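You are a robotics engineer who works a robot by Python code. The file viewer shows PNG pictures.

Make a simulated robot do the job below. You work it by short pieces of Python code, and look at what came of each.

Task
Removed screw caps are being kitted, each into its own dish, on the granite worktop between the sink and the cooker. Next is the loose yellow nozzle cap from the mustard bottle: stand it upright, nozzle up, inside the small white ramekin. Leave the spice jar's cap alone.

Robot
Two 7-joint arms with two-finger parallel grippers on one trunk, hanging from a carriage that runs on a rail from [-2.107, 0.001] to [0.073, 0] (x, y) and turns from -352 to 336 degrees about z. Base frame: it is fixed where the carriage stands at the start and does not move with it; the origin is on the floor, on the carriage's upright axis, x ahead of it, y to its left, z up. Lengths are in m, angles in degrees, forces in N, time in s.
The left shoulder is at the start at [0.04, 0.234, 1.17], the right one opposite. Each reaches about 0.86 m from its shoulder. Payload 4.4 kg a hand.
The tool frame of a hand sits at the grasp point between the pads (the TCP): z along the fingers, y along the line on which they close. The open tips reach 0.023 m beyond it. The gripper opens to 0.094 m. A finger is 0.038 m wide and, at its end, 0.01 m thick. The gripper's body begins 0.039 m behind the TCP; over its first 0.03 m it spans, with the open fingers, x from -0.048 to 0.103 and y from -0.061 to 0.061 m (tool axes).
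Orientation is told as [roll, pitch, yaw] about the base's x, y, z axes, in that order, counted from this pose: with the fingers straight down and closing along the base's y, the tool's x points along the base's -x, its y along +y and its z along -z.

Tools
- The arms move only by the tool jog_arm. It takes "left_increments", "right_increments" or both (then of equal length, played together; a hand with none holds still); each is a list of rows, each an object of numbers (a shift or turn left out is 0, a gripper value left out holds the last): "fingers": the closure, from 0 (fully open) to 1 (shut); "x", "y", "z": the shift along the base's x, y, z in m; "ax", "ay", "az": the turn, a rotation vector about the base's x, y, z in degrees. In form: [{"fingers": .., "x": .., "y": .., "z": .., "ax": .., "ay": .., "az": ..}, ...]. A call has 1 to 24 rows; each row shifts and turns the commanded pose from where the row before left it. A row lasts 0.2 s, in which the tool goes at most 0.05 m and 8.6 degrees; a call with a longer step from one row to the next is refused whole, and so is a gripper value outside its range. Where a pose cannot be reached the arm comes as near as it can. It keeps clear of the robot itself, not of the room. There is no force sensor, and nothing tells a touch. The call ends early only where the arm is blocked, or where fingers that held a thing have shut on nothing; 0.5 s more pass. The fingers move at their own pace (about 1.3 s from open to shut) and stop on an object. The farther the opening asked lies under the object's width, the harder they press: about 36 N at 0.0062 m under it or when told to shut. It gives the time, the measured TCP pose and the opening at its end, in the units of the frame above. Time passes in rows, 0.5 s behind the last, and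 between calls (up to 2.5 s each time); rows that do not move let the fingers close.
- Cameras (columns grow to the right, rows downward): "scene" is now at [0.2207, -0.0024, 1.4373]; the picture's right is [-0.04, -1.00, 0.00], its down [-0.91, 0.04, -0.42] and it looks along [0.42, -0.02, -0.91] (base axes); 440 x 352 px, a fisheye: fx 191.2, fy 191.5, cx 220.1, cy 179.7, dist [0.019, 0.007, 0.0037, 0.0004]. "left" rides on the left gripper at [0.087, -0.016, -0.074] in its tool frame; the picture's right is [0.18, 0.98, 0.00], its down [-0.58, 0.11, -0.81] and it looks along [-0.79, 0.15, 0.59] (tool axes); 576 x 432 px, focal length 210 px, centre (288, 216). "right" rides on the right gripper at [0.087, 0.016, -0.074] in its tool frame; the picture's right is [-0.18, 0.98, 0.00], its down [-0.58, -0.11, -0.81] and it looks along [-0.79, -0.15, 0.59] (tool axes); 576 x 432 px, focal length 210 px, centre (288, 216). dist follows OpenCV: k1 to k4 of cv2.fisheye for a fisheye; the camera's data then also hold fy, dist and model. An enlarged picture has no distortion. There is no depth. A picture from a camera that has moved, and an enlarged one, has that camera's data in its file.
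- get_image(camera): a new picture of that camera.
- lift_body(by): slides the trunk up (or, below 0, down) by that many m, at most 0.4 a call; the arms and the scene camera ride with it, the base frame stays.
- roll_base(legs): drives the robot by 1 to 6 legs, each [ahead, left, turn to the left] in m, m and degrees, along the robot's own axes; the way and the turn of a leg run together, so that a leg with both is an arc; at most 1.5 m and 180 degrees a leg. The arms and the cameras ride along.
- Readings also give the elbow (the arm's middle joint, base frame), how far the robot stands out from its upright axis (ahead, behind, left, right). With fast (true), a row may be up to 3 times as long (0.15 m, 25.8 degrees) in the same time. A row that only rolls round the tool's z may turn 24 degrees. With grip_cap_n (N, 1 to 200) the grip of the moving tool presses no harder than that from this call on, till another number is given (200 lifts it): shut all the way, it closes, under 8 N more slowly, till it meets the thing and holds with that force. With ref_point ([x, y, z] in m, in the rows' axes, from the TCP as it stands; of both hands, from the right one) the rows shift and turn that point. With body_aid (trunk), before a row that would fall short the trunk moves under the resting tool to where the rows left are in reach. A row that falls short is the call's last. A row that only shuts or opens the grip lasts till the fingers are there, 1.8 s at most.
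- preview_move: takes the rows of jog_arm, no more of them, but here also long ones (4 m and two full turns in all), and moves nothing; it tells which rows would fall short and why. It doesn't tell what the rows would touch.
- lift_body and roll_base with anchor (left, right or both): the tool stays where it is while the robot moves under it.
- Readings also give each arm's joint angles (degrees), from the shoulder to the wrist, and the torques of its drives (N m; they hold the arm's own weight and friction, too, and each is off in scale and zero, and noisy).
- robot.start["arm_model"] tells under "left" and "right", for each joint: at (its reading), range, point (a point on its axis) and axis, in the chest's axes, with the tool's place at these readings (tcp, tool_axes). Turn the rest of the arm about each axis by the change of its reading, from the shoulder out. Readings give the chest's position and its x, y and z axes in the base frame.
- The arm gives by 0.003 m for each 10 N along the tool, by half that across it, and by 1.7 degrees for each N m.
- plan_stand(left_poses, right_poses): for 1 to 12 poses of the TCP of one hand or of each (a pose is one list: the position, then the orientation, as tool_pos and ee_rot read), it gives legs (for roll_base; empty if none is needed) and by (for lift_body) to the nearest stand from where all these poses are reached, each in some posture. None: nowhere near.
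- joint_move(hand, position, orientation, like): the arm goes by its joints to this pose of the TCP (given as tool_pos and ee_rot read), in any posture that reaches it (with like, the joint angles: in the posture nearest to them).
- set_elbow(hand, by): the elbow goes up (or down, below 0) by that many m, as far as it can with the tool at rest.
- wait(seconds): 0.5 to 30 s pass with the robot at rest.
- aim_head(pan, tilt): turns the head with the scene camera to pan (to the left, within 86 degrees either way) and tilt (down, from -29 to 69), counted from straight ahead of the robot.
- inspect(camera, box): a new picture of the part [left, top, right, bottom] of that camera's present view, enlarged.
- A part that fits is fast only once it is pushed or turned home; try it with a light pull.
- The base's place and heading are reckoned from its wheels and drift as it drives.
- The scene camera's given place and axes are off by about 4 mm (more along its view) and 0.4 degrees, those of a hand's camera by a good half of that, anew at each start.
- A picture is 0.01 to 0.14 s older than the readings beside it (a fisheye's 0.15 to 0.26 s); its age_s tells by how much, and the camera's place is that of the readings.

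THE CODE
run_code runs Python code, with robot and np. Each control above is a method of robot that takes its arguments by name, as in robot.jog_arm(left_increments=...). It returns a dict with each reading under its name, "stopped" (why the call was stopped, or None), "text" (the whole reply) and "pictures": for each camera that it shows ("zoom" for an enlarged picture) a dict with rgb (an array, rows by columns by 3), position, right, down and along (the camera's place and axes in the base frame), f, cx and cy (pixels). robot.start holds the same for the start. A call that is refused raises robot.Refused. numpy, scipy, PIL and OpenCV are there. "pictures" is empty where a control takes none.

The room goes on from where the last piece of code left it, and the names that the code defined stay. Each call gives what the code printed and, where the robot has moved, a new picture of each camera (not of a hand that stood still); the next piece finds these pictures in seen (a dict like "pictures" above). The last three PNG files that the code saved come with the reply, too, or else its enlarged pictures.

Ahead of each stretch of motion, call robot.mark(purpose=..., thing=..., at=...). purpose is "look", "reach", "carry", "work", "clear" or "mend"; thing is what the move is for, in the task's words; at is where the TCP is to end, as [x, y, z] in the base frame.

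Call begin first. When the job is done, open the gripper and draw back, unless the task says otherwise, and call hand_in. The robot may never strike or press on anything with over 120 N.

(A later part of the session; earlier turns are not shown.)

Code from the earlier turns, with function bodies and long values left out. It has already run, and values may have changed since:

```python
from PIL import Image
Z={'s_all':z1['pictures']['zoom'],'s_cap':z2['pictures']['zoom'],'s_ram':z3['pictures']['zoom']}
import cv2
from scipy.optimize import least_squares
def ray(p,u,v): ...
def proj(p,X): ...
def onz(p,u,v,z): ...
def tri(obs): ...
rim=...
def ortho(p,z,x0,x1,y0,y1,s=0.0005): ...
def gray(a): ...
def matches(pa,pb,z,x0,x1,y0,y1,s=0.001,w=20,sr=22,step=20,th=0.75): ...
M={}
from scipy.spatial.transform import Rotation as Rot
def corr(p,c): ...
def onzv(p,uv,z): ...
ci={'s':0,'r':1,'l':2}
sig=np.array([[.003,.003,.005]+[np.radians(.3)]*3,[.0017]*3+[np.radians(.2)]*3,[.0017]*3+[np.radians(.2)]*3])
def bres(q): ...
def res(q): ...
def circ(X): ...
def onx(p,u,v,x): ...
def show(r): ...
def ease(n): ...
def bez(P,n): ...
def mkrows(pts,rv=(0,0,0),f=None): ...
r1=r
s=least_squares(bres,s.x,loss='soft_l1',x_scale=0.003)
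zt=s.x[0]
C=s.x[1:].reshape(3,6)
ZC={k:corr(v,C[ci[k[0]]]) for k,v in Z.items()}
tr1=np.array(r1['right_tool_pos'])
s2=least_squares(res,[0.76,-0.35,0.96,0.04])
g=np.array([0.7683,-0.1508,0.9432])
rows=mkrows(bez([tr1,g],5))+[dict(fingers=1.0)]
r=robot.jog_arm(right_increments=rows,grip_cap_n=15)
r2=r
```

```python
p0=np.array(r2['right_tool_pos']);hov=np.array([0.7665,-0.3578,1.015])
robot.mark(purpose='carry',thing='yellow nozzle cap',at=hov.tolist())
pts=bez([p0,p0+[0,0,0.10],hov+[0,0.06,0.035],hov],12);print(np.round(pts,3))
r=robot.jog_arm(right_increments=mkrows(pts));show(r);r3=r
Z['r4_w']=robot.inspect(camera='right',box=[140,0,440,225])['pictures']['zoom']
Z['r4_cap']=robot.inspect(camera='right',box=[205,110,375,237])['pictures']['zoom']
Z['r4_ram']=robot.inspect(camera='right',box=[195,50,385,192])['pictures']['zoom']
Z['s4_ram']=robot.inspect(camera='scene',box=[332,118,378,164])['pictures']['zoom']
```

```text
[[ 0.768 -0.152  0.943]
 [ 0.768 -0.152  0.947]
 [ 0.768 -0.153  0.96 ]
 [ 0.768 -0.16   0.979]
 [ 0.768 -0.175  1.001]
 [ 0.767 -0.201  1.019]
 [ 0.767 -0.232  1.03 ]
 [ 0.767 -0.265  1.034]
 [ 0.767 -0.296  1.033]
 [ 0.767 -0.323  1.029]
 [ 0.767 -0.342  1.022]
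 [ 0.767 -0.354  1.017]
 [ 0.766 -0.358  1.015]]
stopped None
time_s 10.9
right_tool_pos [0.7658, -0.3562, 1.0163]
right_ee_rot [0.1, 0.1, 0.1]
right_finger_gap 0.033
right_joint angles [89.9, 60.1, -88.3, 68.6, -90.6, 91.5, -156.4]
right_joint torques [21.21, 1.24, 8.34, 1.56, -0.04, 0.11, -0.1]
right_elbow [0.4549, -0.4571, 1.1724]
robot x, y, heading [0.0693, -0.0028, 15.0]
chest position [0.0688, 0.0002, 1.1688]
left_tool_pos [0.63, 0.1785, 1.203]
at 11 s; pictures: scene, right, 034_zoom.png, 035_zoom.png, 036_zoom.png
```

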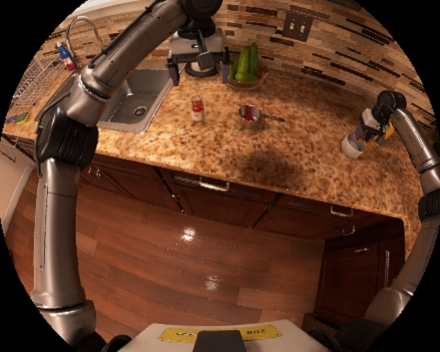

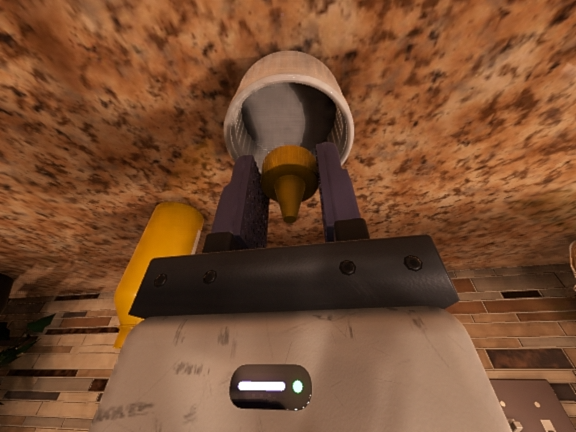

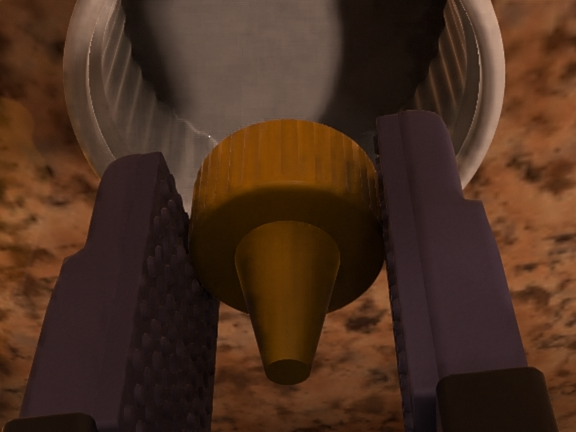

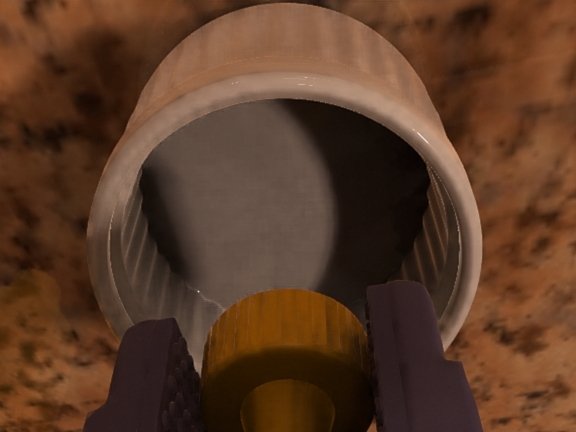

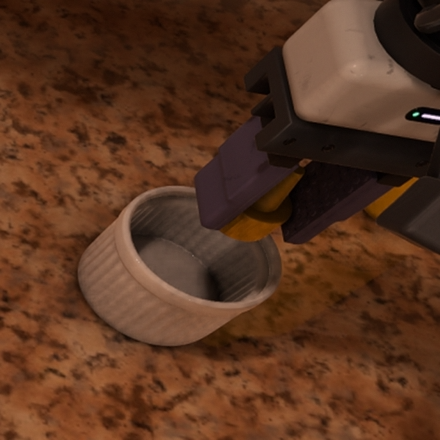

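```python
tr3=np.array(r3['right_tool_pos'])
for a,b in (('r_w','r4_w'),('s_all','r4_w'),('l_w','r4_w'),('r2_w','r4_w'),('s4_ram','r4_w')):
    m=matches(Z[a],Z[b],0.9137,0.6,0.95,-0.58,-0.1,sr=14,step=12,th=0.8);M[a,b]=m
    if not m: print(a,b,0);continue
    T=[tri([(Z[a],*ua),(Z[b],*ub)]) for ua,ub in m]
    X=np.array([t[0] for t in T]);print(a,b,len(m),np.median(X,0),np.percentile(X[:,2],[10,90]),np.median([t[1][0] for t in T],0))
views=['s','r','l','s2','r2','s4','r4']
def cam(k,q):
    Cc=q[1:19].reshape(3,6);p=corr(Z[k],Cc[ci[k[0]]]);v=k.split('_')[0]
    if v in views: p=corr(p,q[22:].reshape(-1,6)[views.index(v)])
    if len(v)==1:
        R=Rot.from_rotvec([0,0,q[21]]).as_matrix()
        for n in('position','right','down','along'):p[n]=R@p[n]
        p['position']=p['position']+[q[19],q[20],0]
    return p
sv=np.array([.0005]*3+[np.radians(.07)]*3)
def bres2(q):
    r=[(q[1:19].reshape(3,6)/sig).ravel(),q[19:22]/[.003,.003,.004],(q[22:].reshape(-1,6)/sv).ravel()]
    for (a,b),m in M.items():
        if not m:continue
        ua=np.array([x[0] for x in m]);ub=np.array([x[1] for x in m])
        r.append(((onzv(cam(a,q),ua,q[0])-onzv(cam(b,q),ub,q[0]))[:,:2]/0.0008).ravel())
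    a=onzv(corr(Z['r2_f'],q[7:13]),[(92,130),(457,70)],tr1[2]-0.0225)-tr1
    r.append([a[:,1].mean()/0.0004,(a[:,0].mean()+0.0188)/0.001])
    return np.concatenate(r)
sb=least_squares(bres2,np.r_[0.914,np.zeros(21+6*len(views))],loss='soft_l1',x_scale=0.002)
q=sb.x;zt=q[0];print(zt,np.round(q[1:19].reshape(3,6)/sig,2),q[19:22],np.median(np.abs(sb.fun[70:])))
ZC={k:cam(k,q) for k in Z}
rim['r4_ram']=[(113,335),(93,290),(87,240),(96,190),(478,210),(482,255),(472,300),(452,340)]
s2=least_squares(res,[0.76,-0.35,0.96,0.04]);print('rim',s2.x,np.round(s2.fun,4))
p=ZC['r4_ram']
print('outer',circ(onzv(p,rim['r4_ram'],s2.x[2])))
print('inner',circ(onzv(p,[(135,322),(114,280),(110,235),(120,195),(150,152),(200,116),(280,98),(350,110),(410,145),(447,195),(461,250),(455,290),(440,318)],s2.x[2])))
print('base',circ(onzv(p,[(150,78),(185,37),(230,11),(285,2),(340,13),(385,41),(418,82)],zt+0.002)))
fl={'s_ram':[(157,221),(185,216),(215,225),(240,242),(250,258)],'r_ram':[(215,228),(235,240),(260,245),(290,245),(320,237),(345,225)],'l_ram':[(103,155),(120,180),(178,228),(235,257),(270,265)],
'r4_ram':[(140,185),(148,228),(170,265),(198,292),(222,308),(398,272),(420,235),(429,195)],'s4_ram':[(140,237),(165,240),(190,253),(210,272),(219,292)]}
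def resf(w):
    r=[]
    for k,pts in fl.items():
        X=onzv(ZC[k],pts,w[2]);r+=list(np.hypot(X[:,0]-w[0],X[:,1]-w[1])-w[3])
    return r
s3=least_squares(resf,[0.766,-0.357,0.92,0.037]);print('floor',s3.x,np.round(s3.fun,4))
s4=least_squares(lambda w:resf([*s2.x[:2],*w]),[0.92,0.037]);print('floor fixed centre',s4.x,np.round(s4.fun,4))
print('tcp',tr3)
```

```text
r_w r4_w 80 [ 0.82638679 -0.27812258  0.91432234] [0.91240766 0.91541569] [0.  0.1]
s_all r4_w 81 [ 0.85838559 -0.27823937  0.91337183] [0.87572625 0.9150097 ] [-0.1 -1.3]
l_w r4_w 8 [ 0.76444538 -0.27681902  0.91513244] [0.91509162 0.9163616 ] [-0.3 -0.8]
r2_w r4_w 7 [ 0.79500936 -0.27706962  0.91450789] [0.91448436 0.91454143] [-0.2 -0.7]
s4_ram r4_w 18 [ 0.79843758 -0.47906826  0.89807909] [0.88145192 0.90745097] [-4.8  -3.75]
0.9144360467303783 [[ 0.69 -2.76  0.33 -0.71  0.15 -0.9 ]
 [-0.61  0.23  0.29 -0.43 -0.3  -0.32]
 [-0.63  0.26 -0.46  0.17 -0.    0.48]] [4.09726730e-04 5.98108756e-04 5.24244280e-05] 0.07329895700691064
rim [ 0.76648722 -0.35690411  0.96092238  0.04474357] [ 0.0006 -0.0002 -0.0006 -0.0013 -0.0019 -0.0017 -0.0007  0.0001  0.0013
  0.0007 -0.0008 -0.0003  0.0005 -0.     -0.0004 -0.     -0.0012 -0.0005
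  0.0016  0.0002  0.0005  0.0005  0.0014  0.0003  0.0008  0.0013 -0.0001
  0.0006  0.0007  0.0002 -0.     -0.0001  0.0001 -0.0004 -0.0004 -0.0005
 -0.0002]
outer (array([ 0.76664147, -0.35715086,  0.04459849]), np.float64(0.0001497983695099847))
inner (array([ 0.76534454, -0.35671622,  0.03910636]), np.float64(0.0009802083247937368))
base (array([ 0.76604324, -0.35738726,  0.04147765]), np.float64(4.3514909650523015e-05))
floor [ 0.7660081  -0.35680171  0.92345245  0.03833503] [-0.0026  0.0005  0.0004  0.0009  0.0003  0.0005  0.0011  0.0005  0.0005
  0.0001  0.0012 -0.0011 -0.0005 -0.0003  0.0005 -0.0001 -0.0003  0.0001
 -0.0001 -0.      0.0006  0.0011  0.0006 -0.0002 -0.0027 -0.0008 -0.0005
  0.0001 -0.    ]
floor fixed centre [0.92312422 0.03832217] [-0.0027  0.0005  0.0004  0.001   0.0005  0.0004  0.001   0.0004  0.0005
  0.0001  0.0013 -0.0007 -0.0002 -0.0002  0.0004 -0.0003 -0.0002  0.0001
 -0.0001 -0.0002  0.0004  0.0011  0.0006 -0.0001 -0.0028 -0.0009 -0.0005
  0.0002  0.0001]
tcp [ 0.7658 -0.3562  1.0163]
at 11 s; pictures: none, as the robot has not moved
```

```python
pl=np.array([0.7664,-0.3567,0.9516])
robot.mark(purpose='carry',thing='yellow nozzle cap',at=pl.tolist())
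r=robot.jog_arm(right_increments=mkrows(bez([tr3,pl],8)));show(r);r4=r
Z['r5_cap']=robot.inspect(camera='right',box=[205,110,375,237])['pictures']['zoom']
Z['r5_ram']=robot.inspect(camera='right',box=[165,90,415,277])['pictures']['zoom']
Z['s5_ram']=robot.inspect(camera='scene',box=[332,118,378,164])['pictures']['zoom']
```

```text
stopped None
time_s 13.0
right_tool_pos [0.7683, -0.3581, 0.951]
right_ee_rot [0.0, 0.1, 0.1]
right_finger_gap 0.033
right_joint angles [85.3, 59.3, -92.1, 66.8, -89.8, 83.5, -157.3]
right_joint torques [20.36, 3.56, 7.54, 1.2, 0.08, 0.08, -0.12]
right_elbow [0.4575, -0.4523, 1.1482]
robot x, y, heading [0.0693, -0.0028, 15.0]
chest position [0.0677, 0.0015, 1.1685]
left_tool_pos [0.6301, 0.1784, 1.2031]
at 13 s; pictures: scene, right, 039_zoom.png, 040_zoom.png, 041_zoom.png
```

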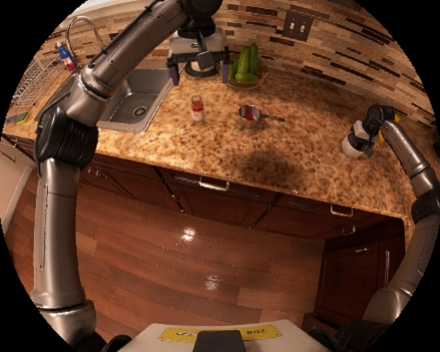

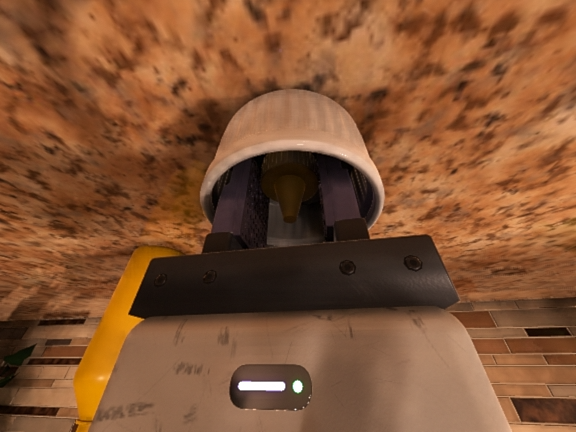

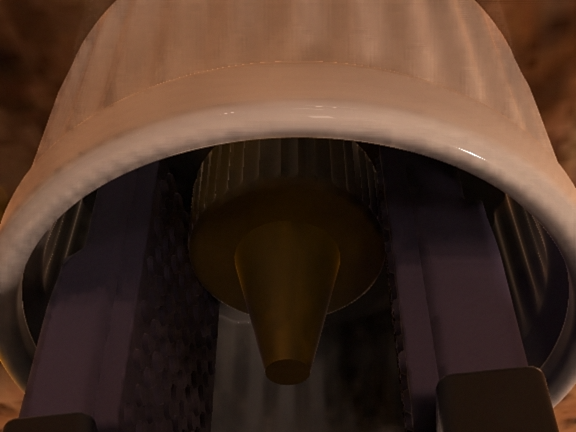

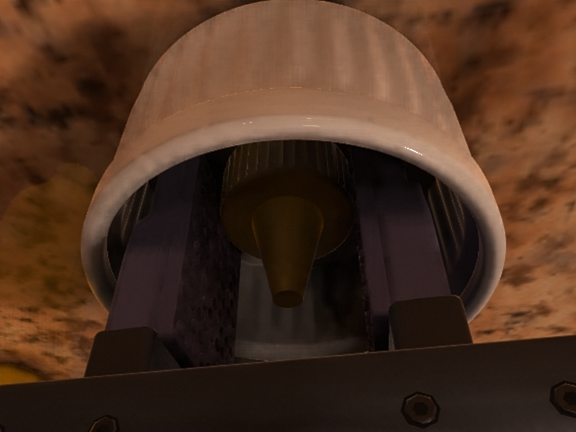

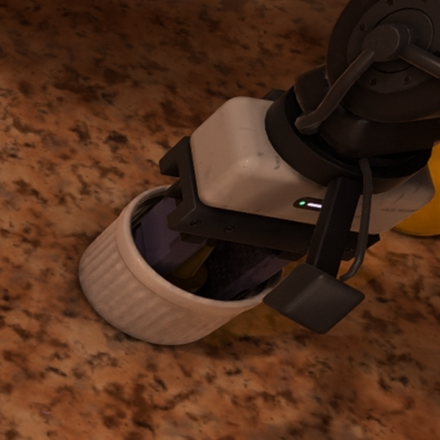

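```python
tr4=np.array(r4['right_tool_pos'])
p=cam('r5_ram',q)
print('outer',circ(onzv(p,[(108,312),(88,282),(81,247),(87,212),(498,210),(506,245),(498,282),(472,317)],0.9609)))
print('base',circ(onzv(p,[(150,72),(185,34),(230,9),(288,0),(345,12),(390,38),(425,76)],zt+0.002)))
print(tr4,p['position'],ZC['r4_ram']['position']-tr3+tr4)
def shift(a,b,box):
    x0,y0,x1,y1=box
    A=gray(Z[a]['rgb']);B=gray(Z[b]['rgb'])
    r=cv2.matchTemplate(B[y0-10:y1+10,x0-10:x1+10],A[y0:y1,x0:x1],cv2.TM_CCOEFF_NORMED)
    i,j=np.unravel_index(r.argmax(),r.shape);return j-10,i-10,r.max()
print('cap in hand',shift('r4_cap','r5_cap',(255,340,320,395)))
print('ramekin in scene',shift('s4_ram','s5_ram',(85,250,170,325)),'granite',shift('s4_ram','s5_ram',(20,350,200,420)))
Z['r5_w']=robot.inspect(camera='right',box=[90,0,490,300])['pictures']['zoom']
m=matches(ZC['r4_w'],cam('r5_w',q),zt,0.6,0.95,-0.58,-0.1,sr=14,step=12,th=0.8)
if m:
    e=onzv(cam('r5_w',q),[x[1] for x in m],zt)-onzv(ZC['r4_w'],[x[0] for x in m],zt);print(len(m),np.median(e,0))
im=Z['r5_ram']['rgb'].astype(float)/255
Image.fromarray((im**0.5*255).astype(np.uint8)).save('bright.png')
```

```text
outer (array([ 0.76682663, -0.35828436,  0.04439319]), np.float64(0.00020564332196400942))
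base (array([ 0.7660134 , -0.35966249,  0.04034986]), np.float64(0.00032184813820158864))
[ 0.7683 -0.3581  0.951 ] [ 0.68172521 -0.34413103  1.02423033] [ 0.68102037 -0.3429256   1.02324284]
cap in hand (np.int64(0), np.int64(0), np.float32(0.6493562))
ramekin in scene (np.int64(1), np.int64(-1), np.float32(0.87864053)) granite (np.int64(1), np.int64(-1), np.float32(0.9906951))
54 [ 0.0009414  -0.00143197  0.        ]
at 13 s; pictures: bright.png
```

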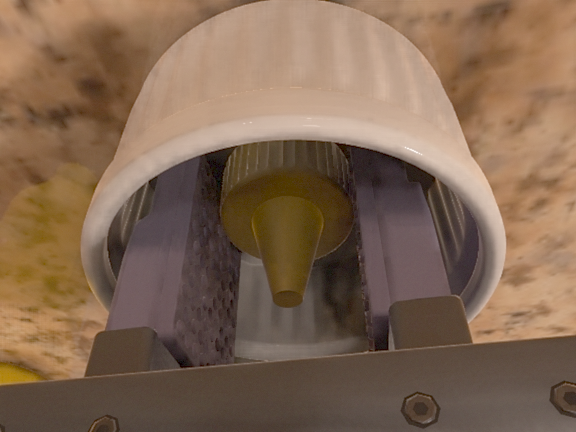

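```python
end=tr4+[-0.05,0,0.15]
robot.mark(purpose='clear',thing='yellow nozzle cap',at=end.tolist())
r=robot.jog_arm(right_increments=[dict(fingers=0.593)]);show(r)
if 0.0362<r['right_finger_gap']<0.041:
    pts=bez([tr4,tr4+[0,0,0.07],tr4+[0,0,0.10],tr4+[0,0,0.13],end],12)
    rows=mkrows(pts)
    for i,f in zip(range(6,12),(0.5,0.36,0.22,0.08,0,0)):rows[i]['fingers']=f
    print(np.round(pts-tr4,4))
    r=robot.jog_arm(right_increments=rows);show(r)
Z['r6_ram']=robot.inspect(camera='right',box=[230,60,350,150])['pictures']['zoom']
Z['s6_ram']=robot.inspect(camera='scene',box=[332,118,378,164])['pictures']['zoom']
Z['s6_all']=robot.inspect(camera='scene',box=[185,70,410,190])['pictures']['zoom']
```

```text
stopped None
time_s 13.7
right_tool_pos [0.7682, -0.3581, 0.951]
right_ee_rot [0.0, 0.1, 0.1]
right_finger_gap 0.038
right_joint angles [85.4, 59.3, -92.1, 66.8, -89.8, 83.6, -157.3]
right_joint torques [21.29, 3.04, 8.38, 0.95, 0.03, 0.09, -0.14]
right_elbow [0.4575, -0.4523, 1.1482]
robot x, y, heading [0.0693, -0.0028, 15.0]
chest position [0.0676, 0.0015, 1.1684]
left_tool_pos [0.63, 0.1785, 1.2029]
[[ 0.      0.      0.    ]
 [-0.     -0.      0.0029]
 [-0.     -0.      0.0115]
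 [-0.      0.      0.0251]
 [-0.      0.      0.0429]
 [-0.0003  0.      0.0636]
 [-0.0016  0.      0.0858]
 [-0.0058  0.      0.1075]
 [-0.0152  0.      0.1258]
 [-0.0279  0.      0.1381]
 [-0.0395  0.      0.1453]
 [-0.0473 -0.      0.1489]
 [-0.05    0.      0.15  ]]
stopped None
time_s 16.4
right_tool_pos [0.7163, -0.3607, 1.1001]
right_ee_rot [-0.1, -0.1, 0.1]
right_finger_gap 0.0936
right_joint angles [98.5, 66.5, -86.6, 80.8, -88.6, 101.3, -150.3]
right_joint torques [19.06, -1.24, 9.33, 0.8, 0.12, 0.13, -0.16]
right_elbow [0.4234, -0.4865, 1.1958]
robot x, y, heading [0.0693, -0.0028, 15.0]
chest position [0.0675, 0.0015, 1.1684]
left_tool_pos [0.6299, 0.1785, 1.2029]
at 16 s; pictures: scene, right, 046_zoom.png, 047_zoom.png, 048_zoom.png
```

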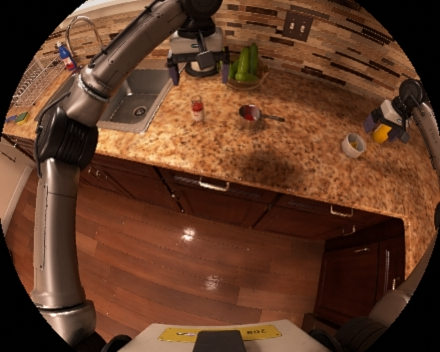

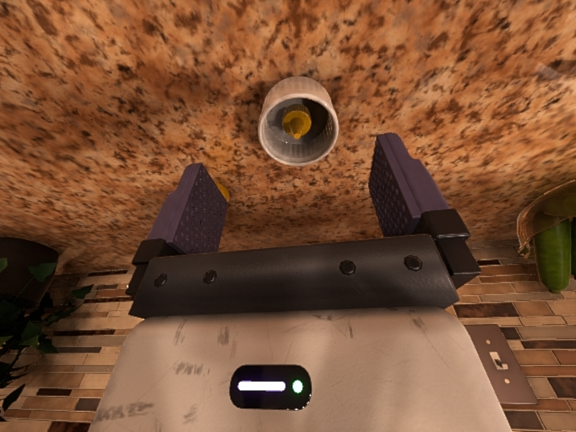

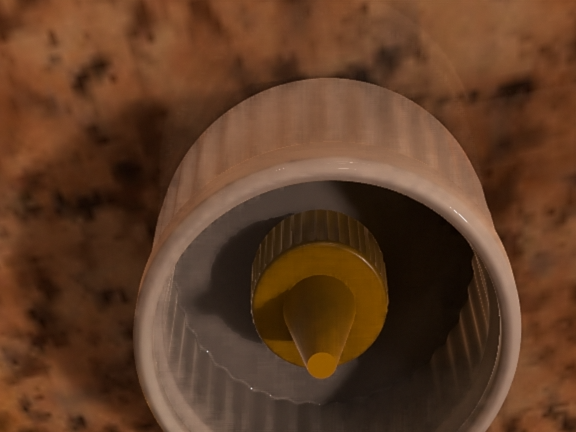

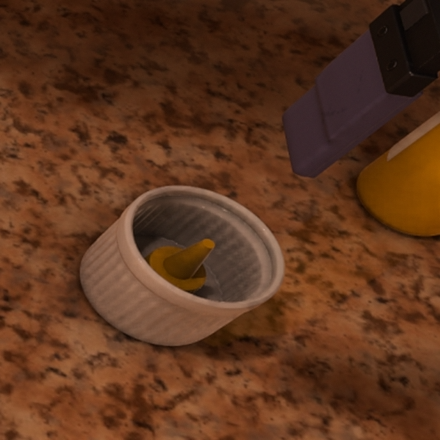

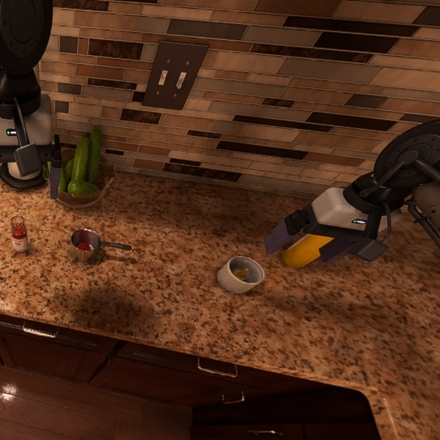

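Request:
hand_in()

```text
Handed in.
```

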